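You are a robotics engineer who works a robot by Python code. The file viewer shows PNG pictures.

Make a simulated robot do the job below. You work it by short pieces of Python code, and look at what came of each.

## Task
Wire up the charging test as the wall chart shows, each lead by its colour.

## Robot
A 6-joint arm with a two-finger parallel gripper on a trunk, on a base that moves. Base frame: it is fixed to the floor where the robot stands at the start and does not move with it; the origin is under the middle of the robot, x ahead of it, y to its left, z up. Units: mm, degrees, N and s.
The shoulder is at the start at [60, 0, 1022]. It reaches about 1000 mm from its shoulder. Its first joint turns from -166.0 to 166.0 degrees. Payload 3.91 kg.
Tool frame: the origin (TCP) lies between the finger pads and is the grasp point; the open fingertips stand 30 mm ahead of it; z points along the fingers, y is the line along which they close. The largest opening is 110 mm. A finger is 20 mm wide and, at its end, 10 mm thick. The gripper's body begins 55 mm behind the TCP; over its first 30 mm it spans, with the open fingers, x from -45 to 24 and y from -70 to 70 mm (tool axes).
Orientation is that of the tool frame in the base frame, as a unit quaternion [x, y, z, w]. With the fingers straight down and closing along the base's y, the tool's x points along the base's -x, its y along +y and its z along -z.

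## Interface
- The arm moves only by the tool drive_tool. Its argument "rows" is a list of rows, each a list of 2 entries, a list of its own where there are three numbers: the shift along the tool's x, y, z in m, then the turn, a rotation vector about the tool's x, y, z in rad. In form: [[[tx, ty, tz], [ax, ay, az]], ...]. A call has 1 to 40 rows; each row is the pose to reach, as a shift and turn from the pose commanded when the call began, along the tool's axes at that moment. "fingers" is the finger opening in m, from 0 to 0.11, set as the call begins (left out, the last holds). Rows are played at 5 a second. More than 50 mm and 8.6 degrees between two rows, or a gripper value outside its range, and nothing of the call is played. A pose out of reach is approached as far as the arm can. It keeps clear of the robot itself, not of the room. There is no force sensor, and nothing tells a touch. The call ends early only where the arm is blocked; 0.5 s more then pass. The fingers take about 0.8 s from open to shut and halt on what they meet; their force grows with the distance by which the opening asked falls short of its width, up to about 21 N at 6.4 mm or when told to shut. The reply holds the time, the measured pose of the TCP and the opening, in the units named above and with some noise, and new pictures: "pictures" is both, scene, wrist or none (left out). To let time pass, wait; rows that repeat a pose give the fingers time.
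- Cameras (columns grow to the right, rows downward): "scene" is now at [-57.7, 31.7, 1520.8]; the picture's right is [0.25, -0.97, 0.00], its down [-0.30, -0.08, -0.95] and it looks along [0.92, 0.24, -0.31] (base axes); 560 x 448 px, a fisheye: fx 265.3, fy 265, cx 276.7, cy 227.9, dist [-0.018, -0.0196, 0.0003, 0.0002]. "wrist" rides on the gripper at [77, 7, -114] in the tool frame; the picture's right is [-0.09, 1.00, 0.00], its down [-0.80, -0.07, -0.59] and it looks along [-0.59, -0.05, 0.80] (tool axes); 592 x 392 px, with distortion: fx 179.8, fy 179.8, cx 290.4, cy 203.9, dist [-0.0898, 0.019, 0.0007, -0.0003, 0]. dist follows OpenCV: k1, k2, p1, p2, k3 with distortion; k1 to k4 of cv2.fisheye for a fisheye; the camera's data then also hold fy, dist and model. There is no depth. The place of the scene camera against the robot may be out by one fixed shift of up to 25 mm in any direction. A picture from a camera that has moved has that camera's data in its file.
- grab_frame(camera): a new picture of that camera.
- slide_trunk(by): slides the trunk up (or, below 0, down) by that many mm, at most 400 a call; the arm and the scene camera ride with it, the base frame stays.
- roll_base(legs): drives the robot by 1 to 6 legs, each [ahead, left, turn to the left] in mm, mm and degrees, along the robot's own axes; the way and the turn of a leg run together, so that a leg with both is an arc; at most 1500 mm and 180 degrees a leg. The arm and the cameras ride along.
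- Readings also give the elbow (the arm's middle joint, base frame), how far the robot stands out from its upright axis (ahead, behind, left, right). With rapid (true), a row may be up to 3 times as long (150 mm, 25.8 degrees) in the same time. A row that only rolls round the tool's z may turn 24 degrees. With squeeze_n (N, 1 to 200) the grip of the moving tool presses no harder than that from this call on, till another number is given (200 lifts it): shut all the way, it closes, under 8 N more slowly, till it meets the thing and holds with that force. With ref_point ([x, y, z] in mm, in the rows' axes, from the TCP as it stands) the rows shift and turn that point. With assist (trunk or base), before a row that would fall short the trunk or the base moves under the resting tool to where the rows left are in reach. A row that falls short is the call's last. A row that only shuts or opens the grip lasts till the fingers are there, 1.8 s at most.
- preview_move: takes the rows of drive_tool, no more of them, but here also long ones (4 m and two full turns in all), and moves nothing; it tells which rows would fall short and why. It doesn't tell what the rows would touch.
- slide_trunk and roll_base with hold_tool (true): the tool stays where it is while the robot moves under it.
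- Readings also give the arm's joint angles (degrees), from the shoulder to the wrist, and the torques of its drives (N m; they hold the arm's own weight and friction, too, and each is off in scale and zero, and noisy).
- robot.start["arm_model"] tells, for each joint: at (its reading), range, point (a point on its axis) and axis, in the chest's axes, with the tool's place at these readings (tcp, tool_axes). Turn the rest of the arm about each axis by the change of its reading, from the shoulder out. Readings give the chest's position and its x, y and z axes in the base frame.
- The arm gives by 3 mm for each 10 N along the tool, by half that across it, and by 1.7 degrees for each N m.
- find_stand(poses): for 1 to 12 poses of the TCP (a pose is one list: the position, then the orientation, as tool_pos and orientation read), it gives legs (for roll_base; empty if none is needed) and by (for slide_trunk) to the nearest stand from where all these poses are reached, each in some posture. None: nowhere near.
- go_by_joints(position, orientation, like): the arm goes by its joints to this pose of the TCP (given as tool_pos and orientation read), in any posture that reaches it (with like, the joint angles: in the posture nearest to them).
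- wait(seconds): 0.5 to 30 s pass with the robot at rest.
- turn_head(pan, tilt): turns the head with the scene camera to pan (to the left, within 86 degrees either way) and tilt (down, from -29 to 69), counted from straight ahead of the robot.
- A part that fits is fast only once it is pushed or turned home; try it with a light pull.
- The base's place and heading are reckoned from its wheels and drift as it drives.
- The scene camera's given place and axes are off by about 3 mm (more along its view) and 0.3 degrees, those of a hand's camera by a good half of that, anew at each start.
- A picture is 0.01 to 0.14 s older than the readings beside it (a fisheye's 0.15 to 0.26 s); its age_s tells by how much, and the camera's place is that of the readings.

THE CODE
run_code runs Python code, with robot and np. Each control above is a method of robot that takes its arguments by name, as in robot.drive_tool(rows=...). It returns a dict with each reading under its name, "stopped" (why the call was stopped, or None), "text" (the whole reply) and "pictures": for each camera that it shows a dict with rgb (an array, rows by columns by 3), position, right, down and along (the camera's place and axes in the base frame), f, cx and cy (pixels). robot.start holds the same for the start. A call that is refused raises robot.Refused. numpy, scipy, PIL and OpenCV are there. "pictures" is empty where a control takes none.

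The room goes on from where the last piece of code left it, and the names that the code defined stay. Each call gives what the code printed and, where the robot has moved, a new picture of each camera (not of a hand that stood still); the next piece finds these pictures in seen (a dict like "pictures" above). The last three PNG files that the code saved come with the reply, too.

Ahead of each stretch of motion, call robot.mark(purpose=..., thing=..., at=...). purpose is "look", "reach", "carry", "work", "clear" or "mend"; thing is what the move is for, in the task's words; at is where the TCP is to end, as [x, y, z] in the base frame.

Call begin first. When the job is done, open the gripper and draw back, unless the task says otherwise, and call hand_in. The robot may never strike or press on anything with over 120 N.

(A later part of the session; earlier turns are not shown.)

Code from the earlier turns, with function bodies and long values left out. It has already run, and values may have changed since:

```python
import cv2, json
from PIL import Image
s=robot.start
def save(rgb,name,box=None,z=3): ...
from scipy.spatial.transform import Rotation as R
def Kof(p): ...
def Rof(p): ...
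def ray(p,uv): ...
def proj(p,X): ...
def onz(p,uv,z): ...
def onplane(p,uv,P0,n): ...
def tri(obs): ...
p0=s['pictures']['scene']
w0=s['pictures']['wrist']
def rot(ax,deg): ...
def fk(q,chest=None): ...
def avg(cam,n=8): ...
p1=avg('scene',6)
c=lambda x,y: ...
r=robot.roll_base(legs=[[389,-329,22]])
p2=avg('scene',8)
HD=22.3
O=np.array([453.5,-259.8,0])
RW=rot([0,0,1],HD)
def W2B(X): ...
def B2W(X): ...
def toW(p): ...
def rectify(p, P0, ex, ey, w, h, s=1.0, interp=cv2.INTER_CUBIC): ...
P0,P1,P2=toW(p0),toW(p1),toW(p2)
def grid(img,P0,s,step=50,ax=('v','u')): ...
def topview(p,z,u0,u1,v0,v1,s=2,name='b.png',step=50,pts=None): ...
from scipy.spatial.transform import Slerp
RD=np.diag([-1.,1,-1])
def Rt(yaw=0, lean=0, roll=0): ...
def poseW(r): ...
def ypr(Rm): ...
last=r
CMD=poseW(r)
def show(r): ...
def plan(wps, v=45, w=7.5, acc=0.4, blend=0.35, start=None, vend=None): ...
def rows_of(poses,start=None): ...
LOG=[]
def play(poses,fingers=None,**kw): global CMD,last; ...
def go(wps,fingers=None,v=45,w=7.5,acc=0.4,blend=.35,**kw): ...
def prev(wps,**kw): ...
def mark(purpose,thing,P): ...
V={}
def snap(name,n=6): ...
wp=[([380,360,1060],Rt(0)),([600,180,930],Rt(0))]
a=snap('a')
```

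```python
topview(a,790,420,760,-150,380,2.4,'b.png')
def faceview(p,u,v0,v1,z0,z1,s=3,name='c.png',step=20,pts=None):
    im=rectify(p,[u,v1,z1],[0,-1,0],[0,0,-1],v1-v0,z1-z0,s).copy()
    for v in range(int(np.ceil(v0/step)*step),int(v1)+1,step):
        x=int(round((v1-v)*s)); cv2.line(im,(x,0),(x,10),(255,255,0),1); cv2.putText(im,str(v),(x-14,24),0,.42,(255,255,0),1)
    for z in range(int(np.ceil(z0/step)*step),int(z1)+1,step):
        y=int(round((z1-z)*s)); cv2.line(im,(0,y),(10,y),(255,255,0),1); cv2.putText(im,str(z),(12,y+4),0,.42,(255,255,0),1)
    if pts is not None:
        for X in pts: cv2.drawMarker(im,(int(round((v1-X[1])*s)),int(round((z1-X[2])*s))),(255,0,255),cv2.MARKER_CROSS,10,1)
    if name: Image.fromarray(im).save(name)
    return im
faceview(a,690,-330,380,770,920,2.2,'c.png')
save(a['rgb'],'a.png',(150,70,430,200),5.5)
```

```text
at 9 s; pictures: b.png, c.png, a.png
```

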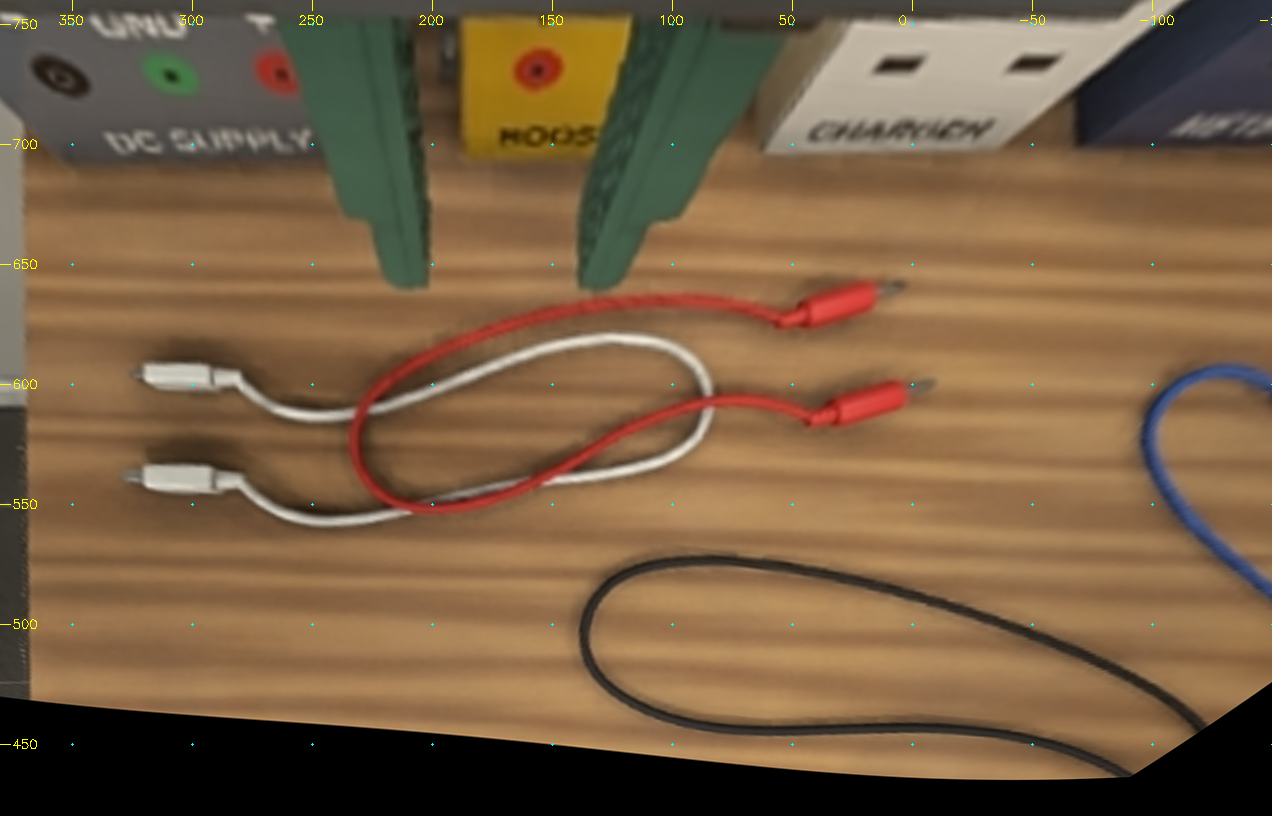

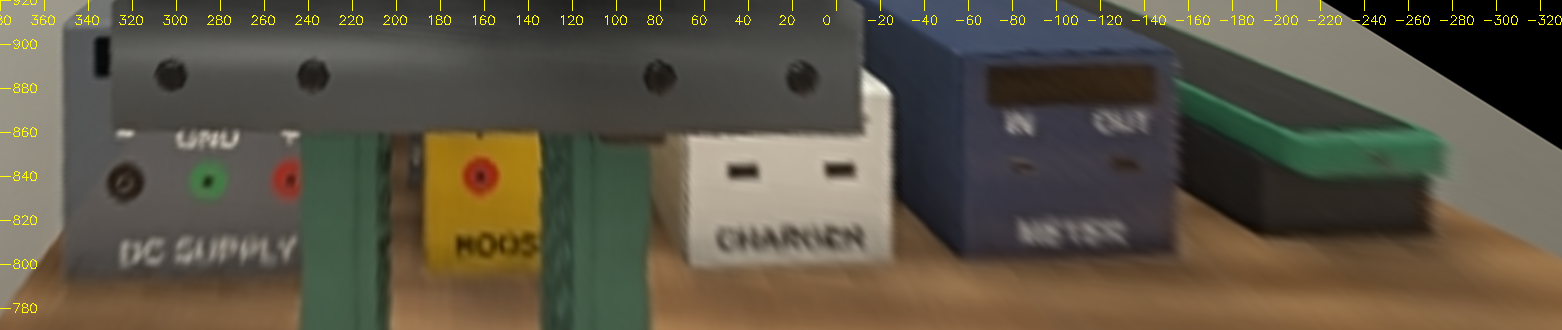

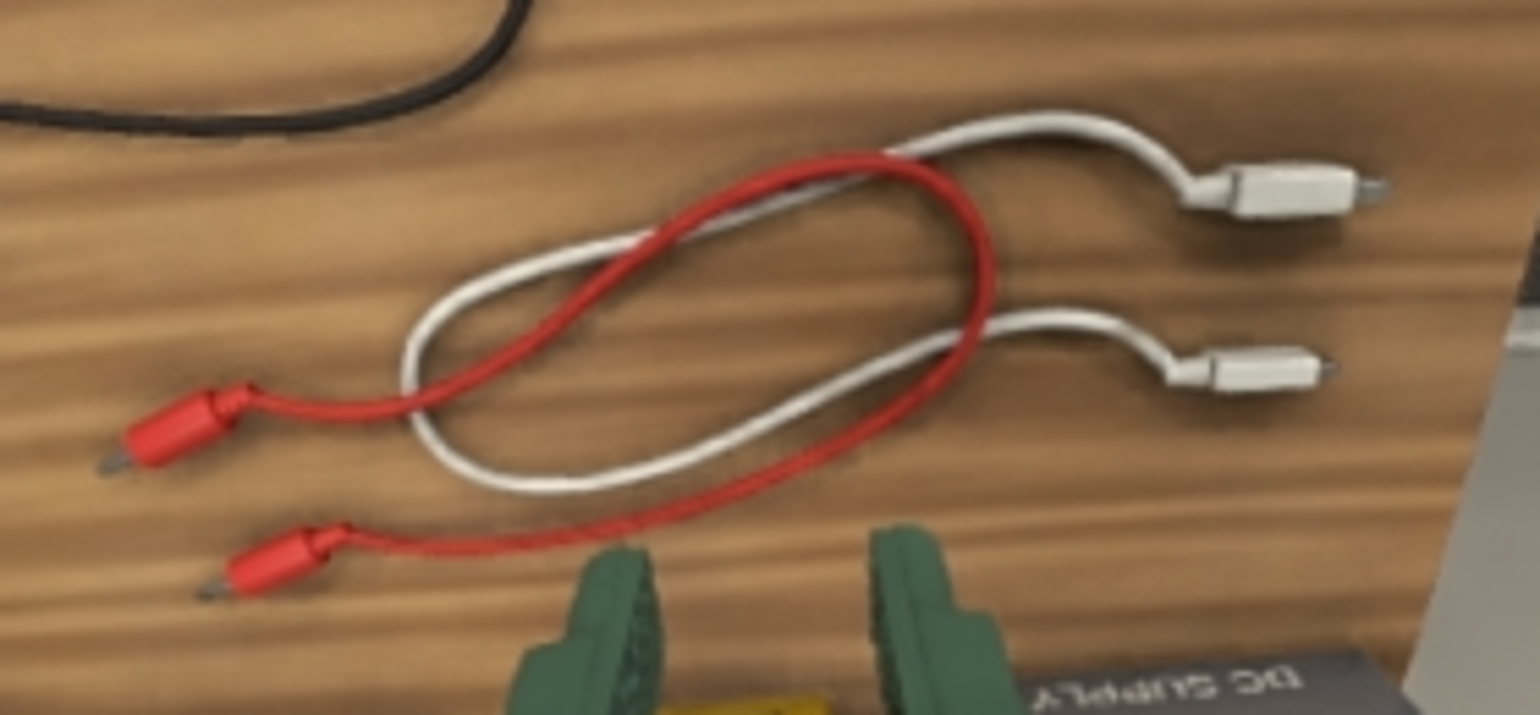

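```python
def zoom(p,X,half=30,z=14,name='a.png',pts=None,flip=True,halfy=None):
    c_=proj(p,X) if len(X)==3 else np.array(X,float)
    hy=halfy or half
    x0,y0=int(round(c_[0]))-half,int(round(c_[1]))-hy
    M=np.array([[1/z,0,x0-.5+.5/z],[0,1/z,y0-.5+.5/z]])
    im=cv2.warpAffine(np.asarray(p['rgb']).astype(np.float32),M,(2*half*z,2*hy*z),flags=cv2.INTER_CUBIC|cv2.WARP_INVERSE_MAP)
    im=np.clip(im,0,255).astype(np.uint8).copy()
    f=lambda uv:(int(round((uv[0]-x0+.5)*z-.5)),int(round((uv[1]-y0+.5)*z-.5)))
    for x in range(int(np.ceil(x0/5)*5),x0+2*half,5):
        X_=f((x,0))[0]; cv2.line(im,(X_,0),(X_,8),(255,255,0),1); cv2.putText(im,str(x),(X_-13,22),0,.42,(255,255,0),1)
    for y in range(int(np.ceil(y0/5)*5),y0+2*hy,5):
        Y_=f((0,y))[1]; cv2.line(im,(0,Y_),(8,Y_),(255,255,0),1); cv2.putText(im,str(y),(10,Y_+4),0,.42,(255,255,0),1)
    if pts is not None:
        for q in pts:
            q=np.array(q,float)
            if q.ndim==2:
                uv=proj(p,q) if q.shape[1]==3 else q
                cv2.polylines(im,[np.array([f(w) for w in uv],np.int32)],False,(0,255,255),1,cv2.LINE_AA)
            else: cv2.drawMarker(im,f(proj(p,q) if len(q)==3 else q),(255,0,255),cv2.MARKER_CROSS,12,1)
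    if name: Image.fromarray(im).save(name)
    return im
zoom(a,(380,120),32,16,'b.png')
A=onz(a,proj(a,[[628,44,790],[641,3,790]]),803); print(A)
d=(A[1]-A[0]);d/=np.linalg.norm(d); yaw=np.degrees(np.arctan2(d[1],d[0])); G=A[0]+d*10; print(G,yaw)
Rg=Rt(yaw,0,-5); print(Rg)
```

```text
[[622.65  51.21 803.  ]
 [634.99  12.31 803.  ]]
[625.67  41.68 803.  ] -72.40444832489273
[[-0.3   0.95 -0.08]
 [ 0.95  0.3  -0.03]
 [ 0.   -0.09 -1.  ]]
at 9 s; pictures: b.png
```

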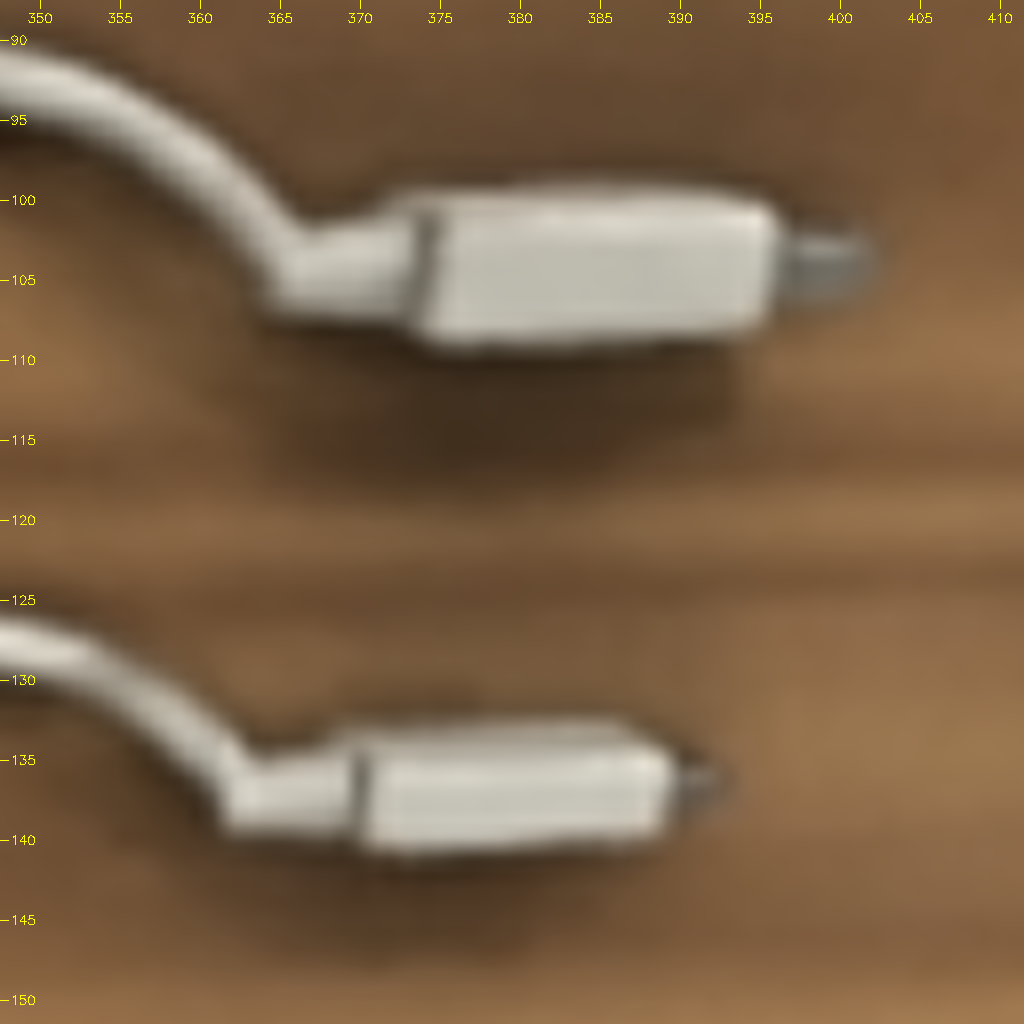

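```python
Rg=Rt(yaw,0,5)
Ph=G-Rg[:,2]*(26+45)
wp=[(Ph+[0,40,30],Rt(yaw*.72,0,4)),(Ph,Rg)]
mark('reach','red lead, first plug',G+[0,0,26])
go(wp,fingers=28)
b=snap('b'); save(b['rgb'],'a.png',(0,0,592,300),2.6)
```

```text
t 12.1 P [620.74  39.84 873.5 ] ylr [-72.4    0.03   5.08] w 28.1 stop None 
  q [-10.1, 48.4, 0.0, 80.6, 0.9, 45.9, 82.0] tq [-0.1, -21.43, -0.9, -5.18, -0.78, -0.13, 0.12]
  err [ 0.97  0.03 -0.23] rows 13
at 12 s; pictures: scene, wrist, a.png
```

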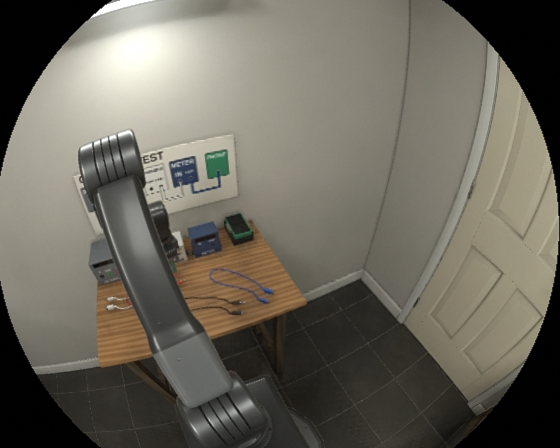

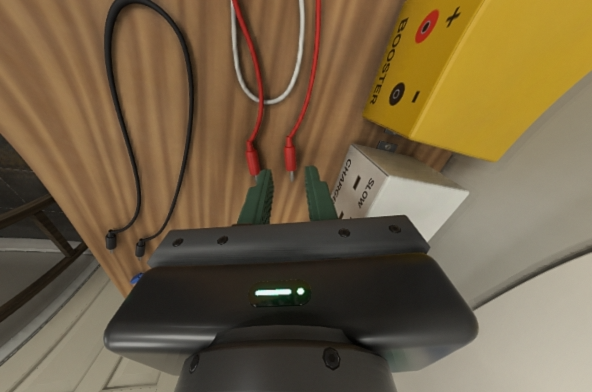

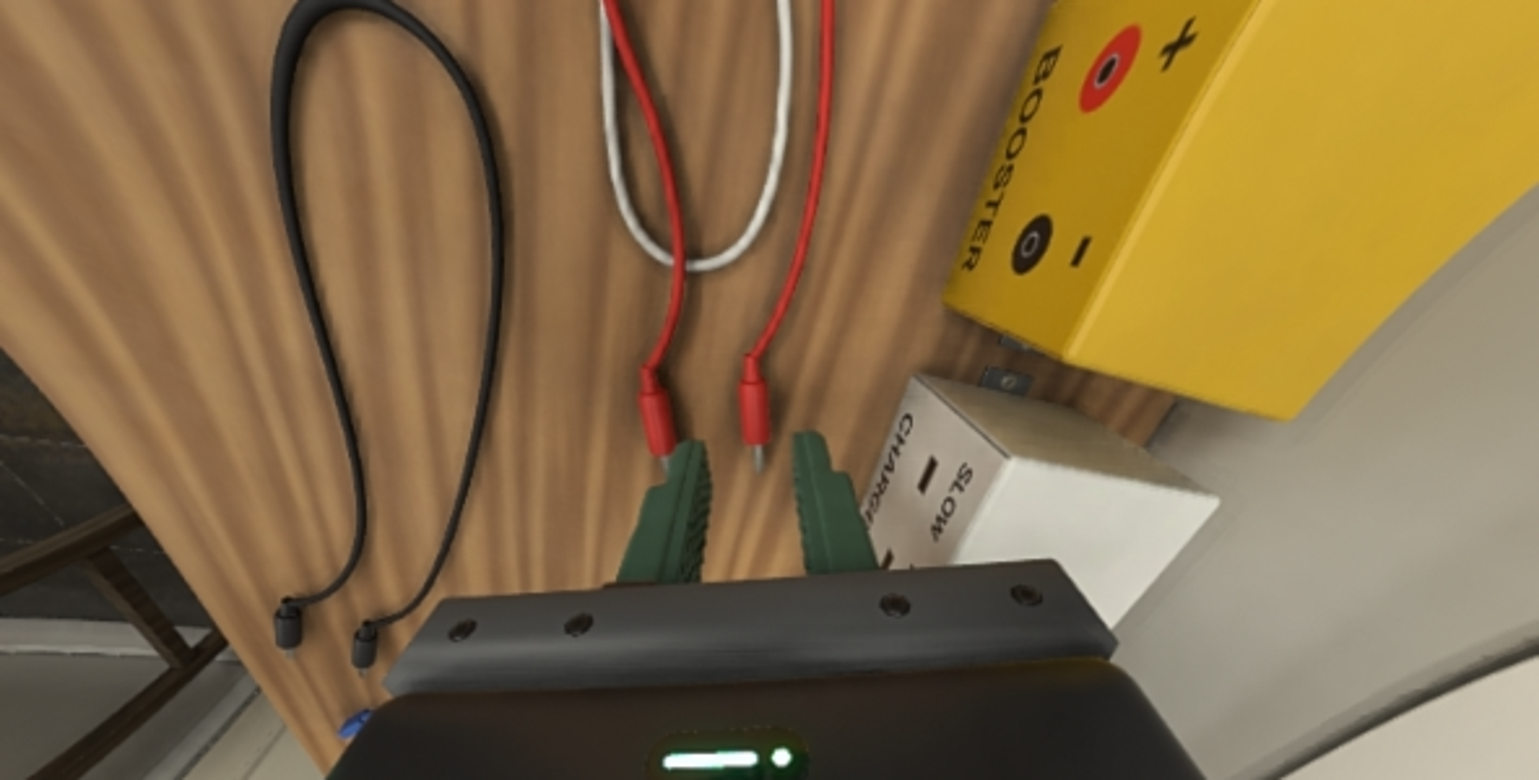

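```python
def gray(p): return np.asarray(p['rgb']).astype(np.float32).mean(2)
def rectf(p,P0,ex,ey,w,h,s=1.,img=None):
    gx,gy=np.meshgrid(np.arange(int(w*s))/s,np.arange(int(h*s))/s)
    X=np.array(P0,float)+gx.reshape(-1,1)*np.array(ex,float)+gy.reshape(-1,1)*np.array(ey,float)
    uv=proj(p,X).astype(np.float32)
    return cv2.remap(np.asarray(p['rgb']).astype(np.float32) if img is None else img,uv[:,0].reshape(gx.shape),uv[:,1].reshape(gx.shape),cv2.INTER_CUBIC)
def match(pa,pb,X,ex,ey,half=12,srch=8,s=3,chan=None):
    # find in pb the patch of pa round X (plane ex,ey); returns pixel pairs
    X=np.array(X,float);ex=np.array(ex,float);ey=np.array(ey,float)
    A=rectf(pa,X-half*ex-half*ey,ex,ey,2*half+1/s+1e-6,2*half+1/s+1e-6,s); H=half+srch
    B=rectf(pb,X-H*ex-H*ey,ex,ey,2*H+1/s+1e-6,2*H+1/s+1e-6,s)
    m=cv2.matchTemplate(B,A,cv2.TM_CCOEFF_NORMED); iy,ix=np.unravel_index(m.argmax(),m.shape)
    sub=lambda a,b,c:0.5*(a-c)/(a-2*b+c+1e-12)
    dx=sub(*m[iy,ix-1:ix+2]) if 0<ix<m.shape[1]-1 else 0; dy=sub(*m[iy-1:iy+2,ix]) if 0<iy<m.shape[0]-1 else 0
    Y=X+((ix+dx)/s-srch)*ex+((iy+dy)/s-srch)*ey
    return proj(pa,X),proj(pb,Y),float(m.max())
EX,EY=[0,-1,0],[-1,0,0]
for nm,X in dict(redfar=[625,42,803],rednear=[587,30,803],whiteloop=[595,92,800],blackloop=[505,132,799],kink=[621,58,803]).items():
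    ua,ub,sc=match(a,b,X,EX,EY,half=18); print(nm,round(sc,2),tri([(a,ua),(b,ub)]))
for nm,X in dict(boostp=[692,162,839],slow=[692,41,840],BOO=[692,160,807]).items():
    ua,ub,sc=match(a,b,X,[0,-1,0],[0,0,-1],half=11); print(nm,round(sc,2),tri([(a,ua),(b,ub)]))
topview(b,798,520,760,-60,200,4,'b.png',step=20)
faceview(b,692,-40,200,780,900,5,'c.png',step=10);
```

```text
redfar 0.84 (array([621.62,  47.51, 811.65]), [array([0.3, 0.1]), array([-0.3,  0.3])])
rednear 0.78 (array([584.7 ,  37.61, 813.36]), [array([0.8, 0.2]), array([-0.6,  0.7])])
whiteloop 0.93 (array([592.96,  95.02, 807.49]), [array([0.2, 0.1]), array([-0.2,  0.2])])
blackloop 0.38 (array([505.53, 133.09, 802.59]), [array([0.3, 0.2]), array([-0.3,  0.4])])
kink 0.85 (array([617.87,  62.63, 811.27]), [array([0.2, 0.1]), array([-0.3,  0.2])])
boostp 0.82 (array([684.62, 162.81, 847.29]), [array([-0.1, -0.3]), array([ 0.8, -0.2])])
slow 0.98 (array([681.23,  50.23, 853.09]), [array([0., 0.]), array([-0.,  0.])])
BOO 0.83 (array([683.58, 161.13, 818.48]), [array([-0.1, -0.1]), array([ 0.3, -0.1])])
at 12 s; pictures: b.png, c.png
```

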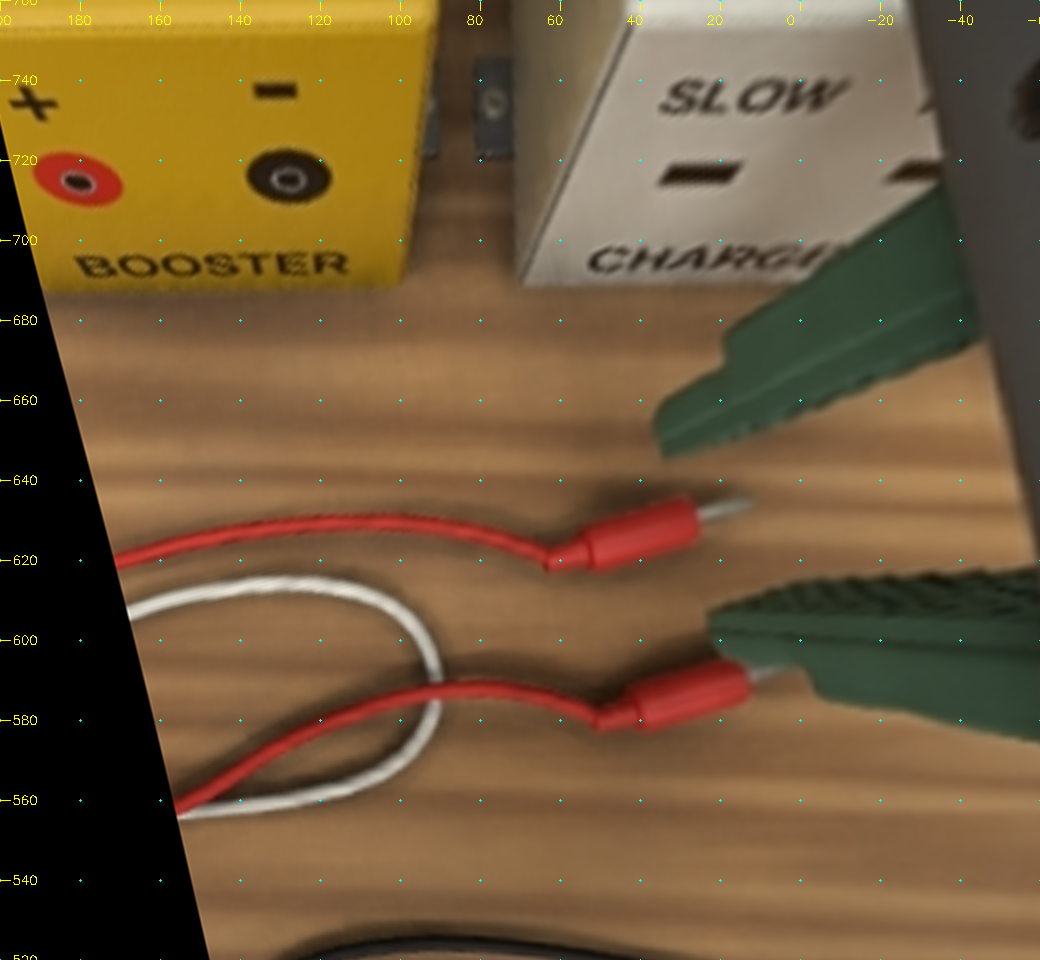

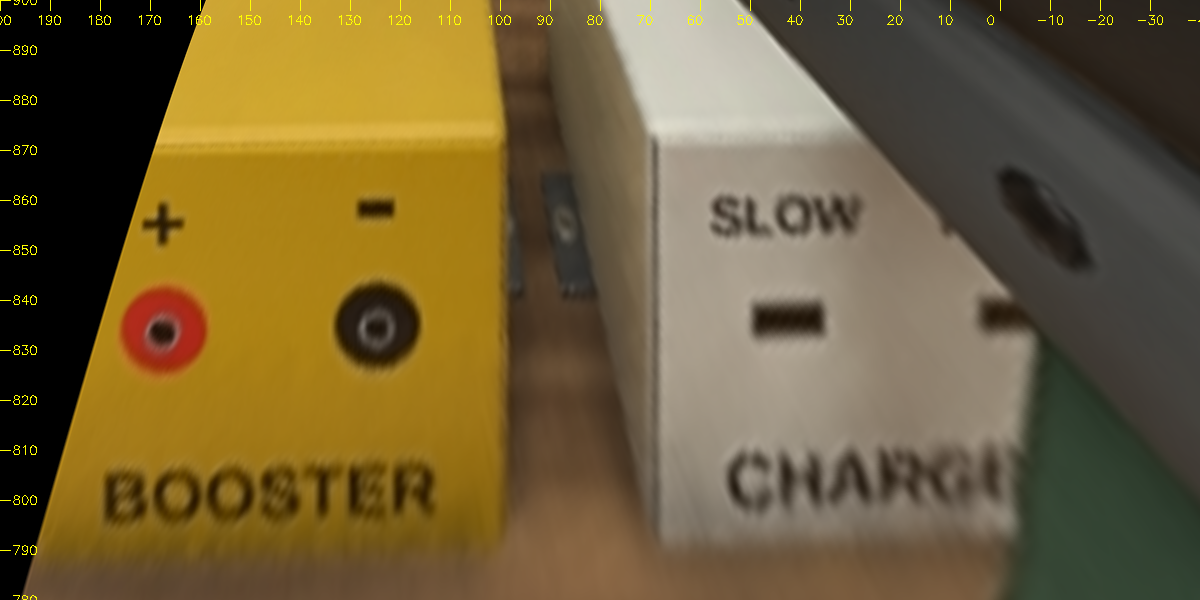

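```python
fr=[robot.grab_frame(camera='wrist')['pictures']['wrist'] for _ in range(4)]
np.set_printoptions(precision=4)
for q in fr: print(q['position'],q['along'])
for p in (a,b):
    P,Rm=p['tool']; print(Rm.T@(p['position']-P), (Rm.T@Rof(p)).T.ravel())
P,Rm=np.array(s['tool_pos']),R.from_quat(s['orientation']).as_matrix(); print(Rm.T@(w0['position']-P),(Rm.T@Rof(w0)).T.ravel())
np.set_printoptions(precision=2)
def toolcam(p,t=None,Rc=None):
    q=dict(p); q['position']=CT if t is None else t; M=CR if Rc is None else Rc
    q['right'],q['down'],q['along']=M[:,0],M[:,1],M[:,2]; return q
CT=np.mean([p['tool'][1].T@(p['position']-p['tool'][0]) for p in (a,b)],0)
CR=R.from_matrix([p['tool'][1].T@Rof(p) for p in (a,b)]).mean().as_matrix()
def fingerlines(w):
    L=[]
    for sg in (1,-1):
        y0,y1=sg*w/2,sg*(w/2+10)
        L+= [np.array([[10,y0,0],[10,y0,30],[10,y1,30],[10,y1,0]]),np.array([[10,y0,30],[-10,y0,30],[-10,y0,0]])]
    return L
i1=zoom(toolcam(b),(290,190),45,14,'a.png',pts=fingerlines(28),halfy=35)
i2=zoom(toolcam(w0),(212,195),30,10,None,pts=fingerlines(110),halfy=35)
i3=zoom(toolcam(w0),(368,190),30,10,None,pts=fingerlines(110),halfy=35)
Image.fromarray(np.hstack([i2,i3])).save('b.png')
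```

```text
[961.1  68.7 988.2] [ 0.3948 -0.4437 -0.8046]
[961.1  68.7 988.2] [ 0.3948 -0.4437 -0.8046]
[961.1  68.7 988.2] [ 0.3948 -0.4437 -0.8046]
[961.1  68.7 988.2] [ 0.3948 -0.4437 -0.8046]
[  77.008     5.9526 -114.9649] [-0.0879  0.9961 -0.0013 -0.8016 -0.0715 -0.5935 -0.5913 -0.0512  0.8048]
[  76.0734    6.5603 -114.6109] [-0.0863  0.9962  0.002  -0.8004 -0.0682 -0.5955 -0.5932 -0.053   0.8034]
[  77.9587    5.9562 -114.8562] [-0.087   0.9962  0.0001 -0.8013 -0.0699 -0.5943 -0.592  -0.0517  0.8043]
at 12 s; pictures: a.png, b.png
```

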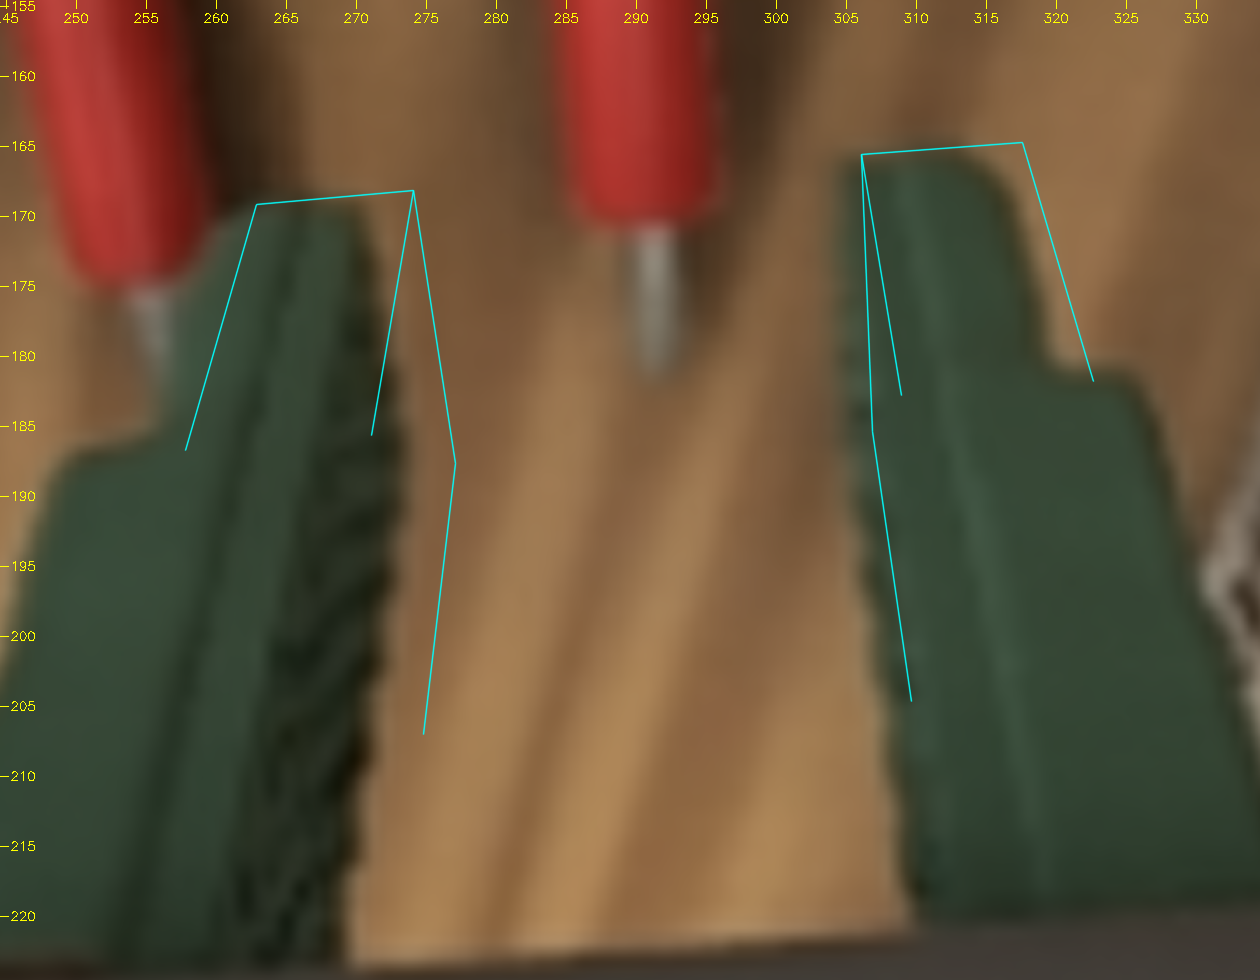

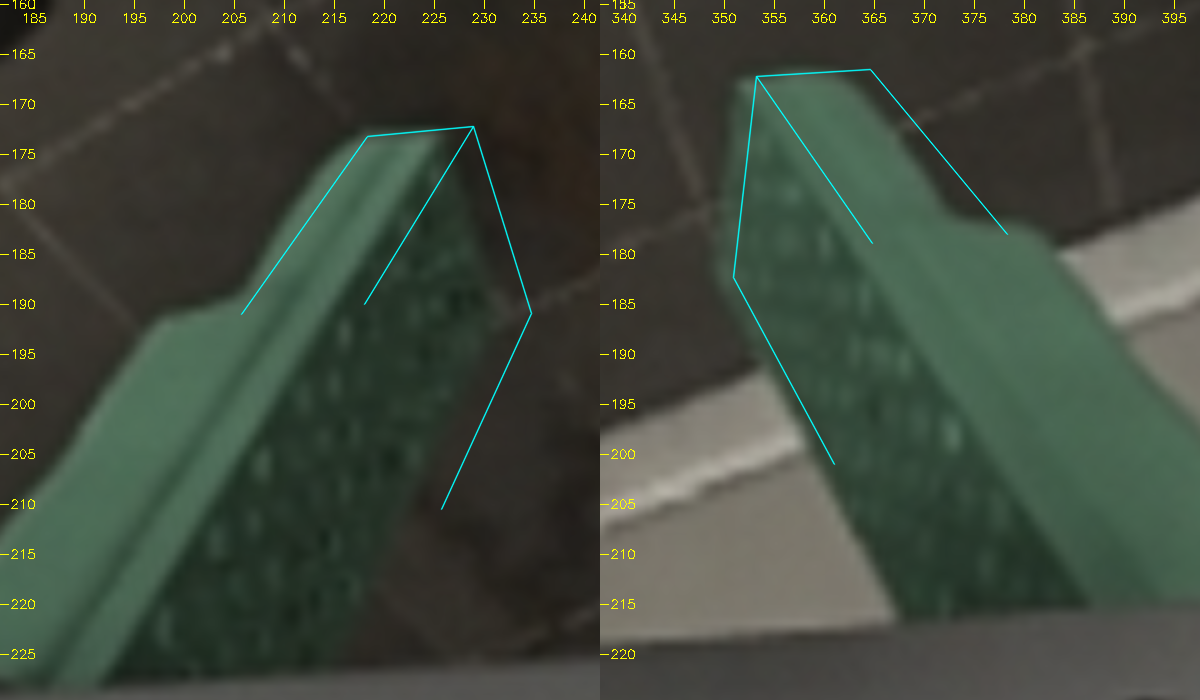

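```python
g=robot.grab_frame(camera='wrist'); print(g.keys())
np.set_printoptions(precision=3)
print(last['tool_pos'],last['orientation'])
for i in range(3):
    r=robot.wait(seconds=0.5); q=robot.grab_frame(camera='wrist')['pictures']['wrist']
    Rm=R.from_quat(r['orientation']).as_matrix()
    print(r['tool_pos'],r['orientation'],q['position'],Rm.T@(q['position']-r['tool_pos']),r['joint angles'],r['joint torques'],r['chest position'])
np.set_printoptions(precision=2)
```

```text
dict_keys(['stopped', 'text', 'taken', 'pictures'])
[1012.7, 12.6, 873.5] [0.423, 0.905, 0.04, 0.019]
[1012.8, 12.7, 873.6] [0.421, 0.906, 0.038, 0.019] [961.   68.8 988.2] [  76.002    6.329 -114.662] [-10.2, 48.4, 0.0, 80.6, 0.8, 45.9, 82.0] [0.23, -21.99, -0.84, -5.07, -0.71, 0.0, 0.08] [457.0, -255.2, 1022.5]
[1012.8, 12.7, 873.7] [0.421, 0.906, 0.038, 0.019] [961.   68.8 988.3] [  76.002    6.329 -114.662] [-10.2, 48.4, 0.0, 80.6, 0.8, 45.9, 81.9] [0.25, -21.58, -0.88, -5.34, -0.71, -0.04, 0.13] [457.0, -255.2, 1022.5]
[1012.8, 12.7, 873.7] [0.421, 0.906, 0.038, 0.019] [961.   68.8 988.3] [  76.002    6.329 -114.662] [-10.2, 48.4, 0.0, 80.6, 0.8, 45.9, 81.9] [0.16, -21.59, -0.74, -5.44, -0.73, -0.04, 0.1] [457.0, -255.2, 1022.5]
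at 14 s; pictures: scene, wrist
```

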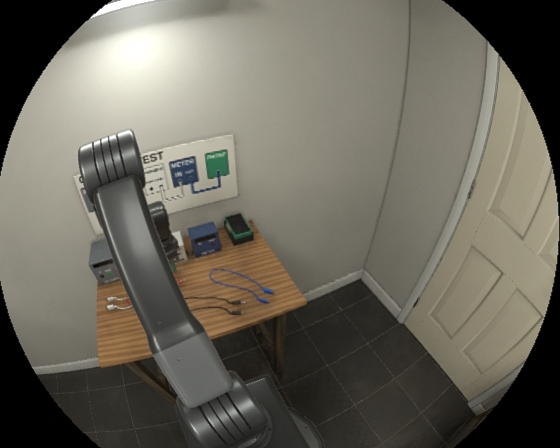

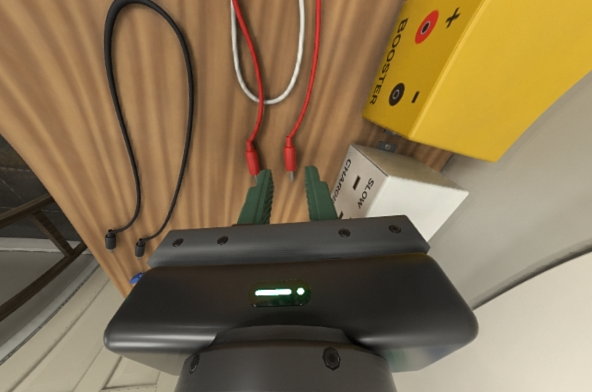

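```python
from scipy.optimize import least_squares
CTn=np.array([77,6.6,-114.4]); CRn=CR.copy()
DL=np.array([0,2.,0,0,0,0])   # mount error: shift (tool axes, mm), turn (deg)
def toolof(p):
    Rm=Rof(p)@CRn.T; return np.array(p['position'])-Rm@CTn, Rm
def cam(p,dl=None,e=None):
    if isinstance(p,str): p=V[p]
    dl=DL if dl is None else dl
    P,Rm=toolof(p); q=dict(p)
    M=Rm@R.from_rotvec(np.radians(dl[3:])).as_matrix()@CRn; pos=P+Rm@(CTn+dl[:3])
    if e is not None: M=R.from_rotvec(np.radians(e[3:])).as_matrix()@M; pos=pos+e[:3]
    q['position']=pos; q['right'],q['down'],q['along']=M[:,0],M[:,1],M[:,2]; return q
def tcam(p,dl=None):
    if isinstance(p,str): p=V[p]
    dl=DL if dl is None else dl
    return toolcam(p,CTn+dl[:3],R.from_rotvec(np.radians(dl[3:])).as_matrix()@CRn)
TR={}  # name -> dict(X, obs={view:uv}, sig)
FING=[([10,-14.65,30],(270.7,168.6)),([10,14.65,30],(304.3,165.5)),([10,-55.65,30],(225.7,172.4)),([10,55.65,30],(351.3,162.1))]
def BA(verbose=True,sv=(0.25,0.06)):
    global DL
    names=[n for n in TR if len(TR[n]['obs'])>1]; vs=sorted({v for n in names for v in TR[n]['obs']})
    idx={v:[(i,TR[n]['obs'][v],TR[n].get('sig',.3)) for i,n in enumerate(names) if v in TR[n]['obs']] for v in vs}
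    def f(x):
        dl=x[:6];E=x[6:6+6*len(vs)].reshape(-1,6);X=x[6+6*len(vs):].reshape(-1,3); out=[dl[:3]/1.7,dl[3:]/.2,(E[:,:3]/sv[0]).ravel(),(E[:,3:]/sv[1]).ravel()]
        out.append(((proj(tcam('a',dl),[q[0] for q in FING])-[q[1] for q in FING])/.5).ravel())
        for k,v in enumerate(vs):
            I=[t[0] for t in idx[v]]; out.append(((proj(cam(v,dl,E[k]),X[I]).reshape(-1,2)-[t[1] for t in idx[v]])/np.array([t[2] for t in idx[v]])[:,None]).ravel())
        return np.concatenate(out)
    x0=np.r_[DL,np.zeros(6*len(vs)),np.ravel([TR[n]['X'] for n in names])]
    so=least_squares(f,x0,loss='soft_l1',f_scale=1.5); x=so.x; DL=x[:6]
    sd=np.sqrt(np.diag(np.linalg.inv(so.jac.T@so.jac)))
    E=x[6:6+6*len(vs)].reshape(-1,6);X=x[6+6*len(vs):].reshape(-1,3);S=sd[6+6*len(vs):].reshape(-1,3)
    print('DL',DL,'sd',sd[:6],'cost',round(so.cost,1))
    global EV; EV={v:E[k] for k,v in enumerate(vs)}
    for i,n in enumerate(names):
        TR[n]['X']=X[i]
        if verbose is True or (verbose and any(n.startswith(t) for t in verbose)): print(' ',n,X[i],'sd',S[i],{v:np.round(proj(cam(v,DL,EV[v]),X[i])-uv,1).tolist() for v,uv in TR[n]['obs'].items()} if verbose is True else max(np.abs(proj(cam(v,DL,EV[v]),X[i])-uv).max().round(1) for v,uv in TR[n]['obs'].items()))
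FX,FY=[0,-1,0],[0,0,-1]
def track(n,va,vb,X,pl='top',half=12,srch=6,sig=.3,it=2,minsc=.6):
    ex,ey=(EX,EY) if pl=='top' else (FX,FY)
    X=np.array(X,float)
    for _ in range(it):
        ua,ub,sc=match(cam(va),cam(vb),X,ex,ey,half,srch); X,res=tri([(cam(va),ua),(cam(vb),ub)])
    print(n,round(sc,2),X,res)
    if sc>minsc: TR[n]=dict(X=X,obs={va:ua,vb:ub},pl=pl,half=half,sig=sig,ref=va)
track('redfar','a','b',[621,47,811],half=20,sig=.5)
track('whiteloop','a','b',[592,96,807],half=14)
track('whitebend','a','b',[612,125,807],half=14,sig=.6)
track('kink2','a','b',[579,58,811],half=12,sig=.5)
track('kink1','a','b',[618,66,811],half=10,sig=.5)
track('blackloop','a','b',[495,134,807],half=22,sig=.5)
track('boostp','a','b',[684,163,848],'face',half=11)
track('slow','a','b',[684,48,850],'face',half=10)
track('BOO','a','b',[684,162,817],'face',half=10)
track('CHA','a','b',[684,50,817],'face',half=10)
BA()
```

```text
redfar 0.83 [624.03  45.29 805.91] [array([0.5, 0.2]), array([-0.5,  0.4])]
whiteloop 0.92 [593.8   94.65 802.24] [array([0.2, 0.1]), array([-0.2,  0.2])]
whitebend 0.95 [614.6  123.84 801.24] [array([0.2, 0.2]), array([-0.4,  0.2])]
kink2 0.89 [580.69  55.99 805.84] [array([0.3, 0.1]), array([-0.3,  0.3])]
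kink1 0.77 [621.17  63.95 805.15] [array([0.4, 0.2]), array([-0.5,  0.4])]
blackloop 0.25 [498.1  139.71 832.02] [array([-0.3, -0.2]), array([ 0.3, -0.4])]
boostp 0.9 [687.69 162.59 844.04] [array([0. , 0.1]), array([-0.4,  0.1])]
slow 0.97 [687.48  46.01 846.7 ] [array([0.2, 0.2]), array([-0.4,  0.1])]
BOO 0.82 [687.39 161.74 813.1 ] [array([0.1, 0.2]), array([-0.4,  0.1])]
CHA 0.84 [687.94  47.75 812.49] [array([0.2, 0.2]), array([-0.4,  0.1])]
DL [-0.54  1.63 -0.26 -0.09 -0.01 -0.  ] sd [0.56 0.57 0.68 0.18 0.16 0.15] cost 1.3
  redfar [624.46  45.   805.88] sd [1.06 1.61 3.67] {'a': [0.3, 0.1], 'b': [-0.2, 0.1]}
  whiteloop [594.12  94.31 802.25] sd [0.49 0.51 2.03] {'a': [-0.1, -0.1], 'b': [0.1, -0.1]}
  whitebend [615.03 123.54 800.98] sd [0.81 0.55 2.91] {'a': [-0.0, -0.0], 'b': [0.0, -0.0]}
  kink2 [581.02  55.8  806.18] sd [0.54 1.06 2.71] {'a': [-0.0, -0.0], 'b': [0.0, -0.0]}
  kink1 [621.61  63.62 805.05] sd [0.93 1.17 3.32] {'a': [0.1, 0.1], 'b': [-0.1, 0.1]}
  boostp [688.6  162.44 843.46] sd [1.14 0.56 1.6 ] {'a': [-0.0, -0.0], 'b': [0.0, 0.0]}
  slow [689.22  44.59 844.98] sd [2.47 1.91 3.57] {'a': [0.0, 0.0], 'b': [-0.0, 0.0]}
  BOO [688.35 161.61 812.38] sd [1.21 0.6  1.92] {'a': [0.0, 0.0], 'b': [-0.0, -0.0]}
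  CHA [689.36  46.66 810.96] sd [2.22 1.64 3.76] {'a': [0.0, 0.0], 'b': [-0.0, 0.0]}
at 14 s; pictures: none, as the robot has not moved
```

```python
def plugview(v,C,yaw,z,name='a.png',L=45,Wd=22,s=12,pts=None):
    # picture along the plug's axis: nose to the right, left of the plug up
    p=cam(v) if isinstance(v,str) else v
    d=np.array([np.cos(np.radians(yaw)),np.sin(np.radians(yaw)),0]); l=np.array([-d[1],d[0],0]); C=np.array([C[0],C[1],z])
    im=rectify(p,C-L*d+Wd*l,d,-l,2*L,2*Wd,s).copy()
    for k in range(-L//5*5,L+1,5):
        x=int((k+L)*s); cv2.line(im,(x,0),(x,8),(255,255,0),1); cv2.putText(im,str(k),(x-10,22),0,.42,(255,255,0),1); cv2.circle(im,(x,int(Wd*s)),1,(0,255,255),-1)
    for k in range(-Wd//5*5,Wd+1,5):
        y=int((Wd-k)*s); cv2.line(im,(0,y),(8,y),(255,255,0),1); cv2.putText(im,str(k),(10,y+4),0,.42,(255,255,0),1)
    if name: Image.fromarray(im).save(name)
    return im
Image.fromarray(np.vstack([plugview(v,[624.5,45],-72.4,806,None) for v in 'ab'])).save('a.png')
```

```text
at 14 s; pictures: a.png
```

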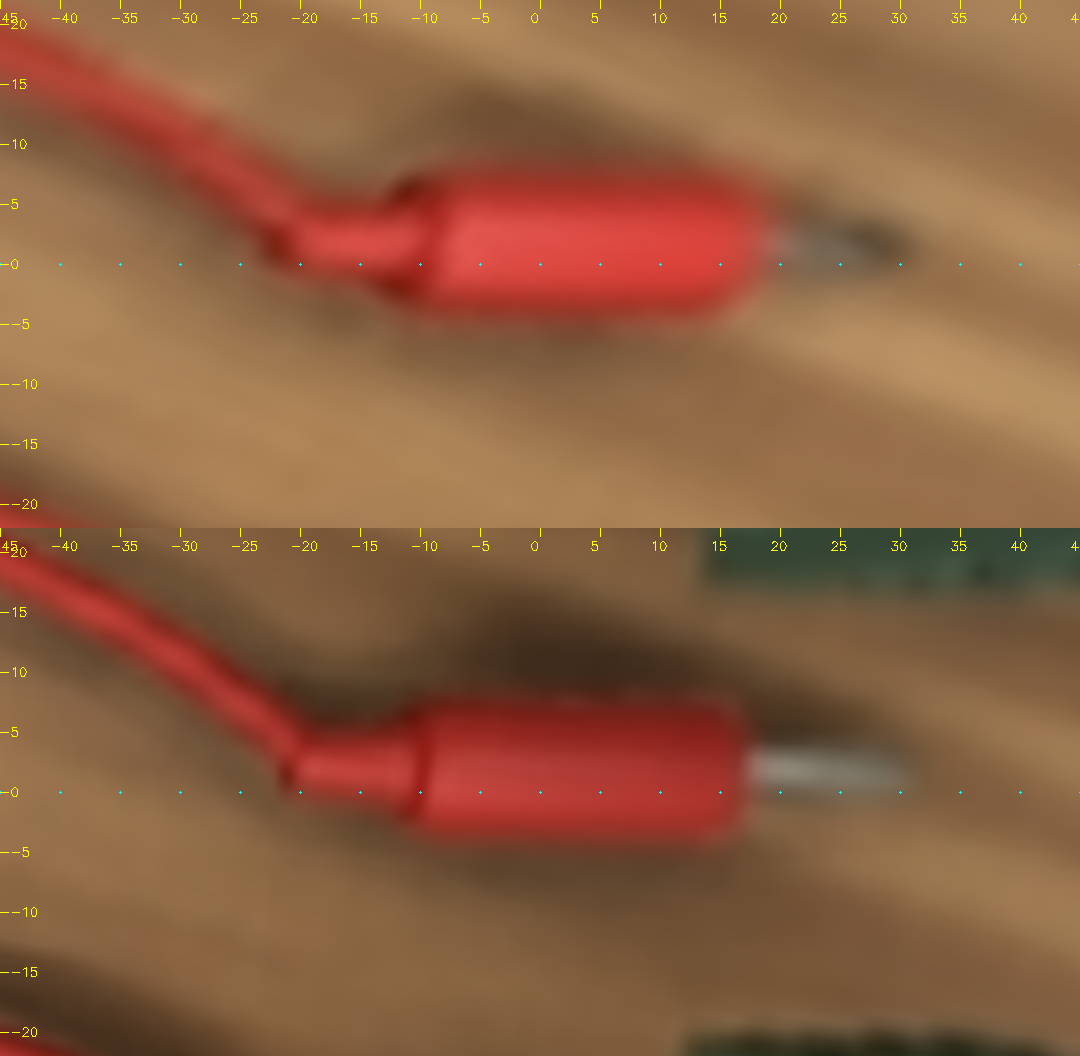

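```python
def now():
    return toolof(toW(robot.grab_frame(camera='wrist')['pictures']['wrist']))
def gov(wps,fingers=None,**kw):
    # waypoints in the camera's frame: corrected by the present offset of the commanded pose
    P,Rm=now(); off=CMD[0]-P
    r=go([(np.array(a,float)+off,b) for a,b in wps],fingers,**kw)
    P,Rm=now(); print('  cam-tool',P,ypr(Rm),'miss',P-wps[-1][0]); return r
def dl_(yaw): 
    d=np.array([np.cos(np.radians(yaw)),np.sin(np.radians(yaw)),0]); return d,np.array([-d[1],d[0],0])
print(now()[0],CMD[0])
d,l=dl_(-72.4); C=np.array([624.5,45,806])+2*l-.5*d
Rg=Rt(-72.4,0,5); Pg=C-Rg[:,2]*26.5; print(Pg)
mark('reach','red lead, first plug',Pg)
gov([(Pg,Rg)],v=25,acc=.5)
snap('c'); save(V['c']['rgb'],'a.png',(100,0,592,260),3)
```

```text
[620.97  38.87 873.93] [619.77  39.81 873.73]
[624.05  45.38 832.4 ]
t 14.7 P [624.58  46.04 832.3 ] ylr [-72.15   0.14   4.87] w 28.1 stop None 
  q [-10.8, 52.9, 0.0, 80.4, 0.8, 41.6, 82.6] tq [-0.02, -22.99, -0.82, -4.32, -0.68, -0.11, 0.07]
  err [ 1.72 -0.27  0.11] rows 4
  cam-tool [624.02  46.54 832.32] [-72.28   0.05   5.01] miss [-0.03  1.16 -0.08]
at 15 s; pictures: scene, wrist, a.png
```

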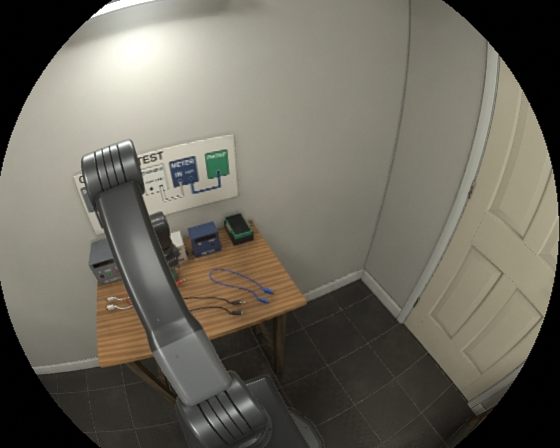

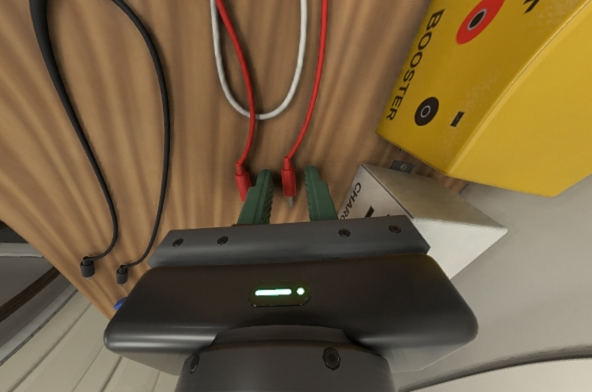

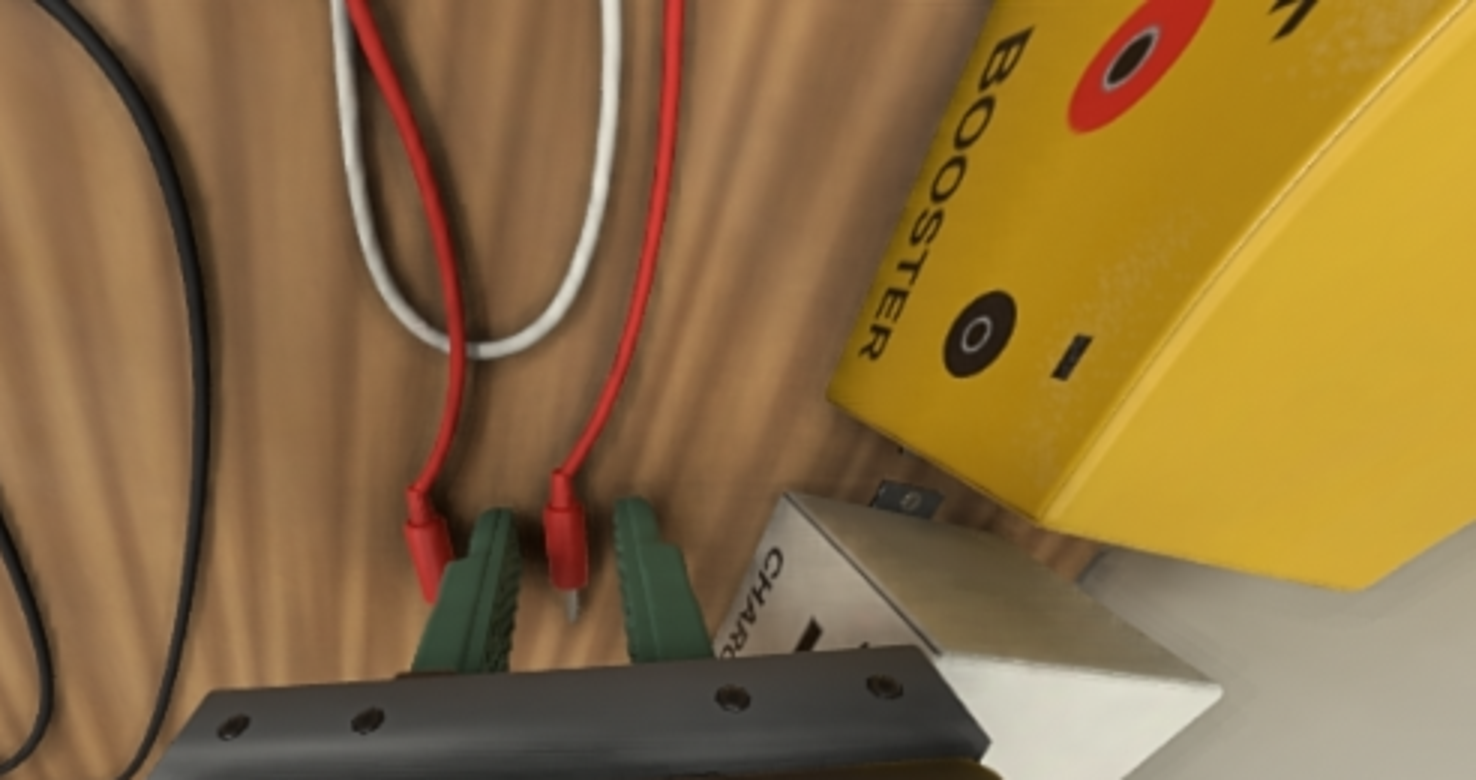

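```python
def visible(v,X,m=4):
    p=cam(v); c_=(np.array(X)-p['position'])@Rof(p)
    if c_[2]<20 or np.hypot(c_[0],c_[1])/c_[2]>2.1: return False
    x,y=proj(p,X)
    if not(m<x<592-m and m<y<392-m): return False
    if 140-m<x<435+m and y>229-(x-160)*.05-m: return False
    if 100<x<482 and y>255: return False
    w=V[v]['width']/2
    for sg in(1,-1):
        poly=proj(tcam(v),[[10,sg*w,30],[10,sg*(w+10),30],[10,sg*(w+16),0],[10,sg*(w+18),-45],[-10,sg*w,-20],[-10,sg*w,30]]).astype(np.float32)
        if cv2.pointPolygonTest(cv2.convexHull(poly),(float(x),float(y)),True)>-m: return False
    return True
def addview(v,names=None,srch=5,minsc=.8,quiet=False):
    for n in names or TR:
        t=TR[n]
        if t.get('dead') or v in t['obs'] or not visible(v,t['X'],t['half']*.6): continue
        ex,ey=(EX,EY) if t['pl']=='top' else (FX,FY); ref=t['ref']
        X=onplane(cam(ref),t['obs'][ref],t['X'],np.cross(ex,ey))
        ua,ub,sc=match(cam(ref),cam(v),X,ex,ey,t['half'],srch)
        e=ub-proj(cam(v),t['X'])
        if not quiet: print('  ',n,round(sc,2),e)
        if sc>minsc: t['obs'][v]=ub
addview('c')
track('boostm','b','c',[689,124,843.5],'face',half=11)
track('TER','b','c',[689,122,812],'face',half=10)
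track('minus','b','c',[689,124,865],'face',half=7)
track('blackloop','b','c',[520,100,802],half=16,sig=.8)
BA()
Image.fromarray(np.vstack([plugview(v,C,-72.4,806,None) for v in 'bc'])).save('a.png')
faceview(cam('c'),689,30,200,780,900,7,'c.png',step=10);
```

```text
redfar 0.61 [-0.29 -1.71]
   whiteloop 0.91 [-0.28 -1.66]
   whitebend 0.93 [-0.11 -2.28]
   kink2 0.86 [-0.31 -1.72]
   kink1 0.68 [-0.11 -1.5 ]
   boostp 0.36 [-0.22 -1.31]
   BOO 0.76 [ 0.57 -2.28]
   CHA 0.76 [ 0.06 -1.26]
boostm 0.98 [690.93 125.1  840.81] [array([ 0.4, -0.6]), array([-0.6,  0.7])]
TER 0.94 [691.87 123.16 807.07] [array([ 0.3, -0.5]), array([-0.5,  0.6])]
minus 0.96 [690.58 125.02 863.12] [array([ 0.4, -0.6]), array([-0.7,  0.8])]
blackloop 0.99 [518.29 100.43 798.53] [array([-0.3, -0.7]), array([0.5, 0.8])]
DL [-0.83  1.48 -0.2  -0.14  0.06 -0.03] sd [0.55 0.56 0.69 0.17 0.15 0.15] cost 4.6
  redfar [624.31  45.54 806.08] sd [1.   1.57 3.58] {'a': [0.3, 0.1], 'b': [-0.2, 0.1]}
  whiteloop [593.96  94.8  802.64] sd [0.38 0.49 1.83] {'a': [-0.1, -0.1], 'b': [0.0, -0.1], 'c': [0.0, 0.1]}
  whitebend [614.74 124.07 801.59] sd [0.63 0.47 2.77] {'a': [0.0, -0.0], 'b': [-0.0, -0.3], 'c': [0.0, 0.2]}
  kink2 [580.91  56.43 806.24] sd [0.42 0.96 2.27] {'a': [0.1, -0.1], 'b': [-0.0, -0.2], 'c': [0.0, 0.3]}
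  kink1 [621.46  64.11 805.26] sd [0.87 1.15 3.23] {'a': [0.1, 0.1], 'b': [-0.1, 0.1]}
  boostp [688.31 162.73 843.66] sd [1.07 0.55 1.55] {'a': [-0.0, -0.0], 'b': [0.0, 0.0]}
  slow [689.13  44.96 844.77] sd [2.33 1.82 3.41] {'a': [0.0, 0.0], 'b': [-0.0, 0.0]}
  BOO [688.02 161.95 812.68] sd [1.12 0.59 1.83] {'a': [0.0, 0.0], 'b': [-0.0, -0.0]}
  CHA [689.17  47.15 810.92] sd [2.07 1.57 3.58] {'a': [0.0, 0.0], 'b': [-0.0, 0.0]}
  boostm [689.19 124.8  843.1 ] sd [1.69 0.52 2.3 ] {'b': [0.0, -0.0], 'c': [-0.0, 0.0]}
  TER [689.34 122.87 811.31] sd [2.23 0.54 3.72] {'b': [0.0, -0.0], 'c': [-0.0, 0.0]}
  minus [689.23 124.72 864.57] sd [1.41 0.52 1.66] {'b': [0.0, -0.0], 'c': [-0.0, 0.0]}
  blackloop [518.99 100.38 799.92] sd [3.21 0.83 6.53] {'b': [-0.0, -0.0], 'c': [0.0, 0.0]}
at 15 s; pictures: a.png, c.png
```

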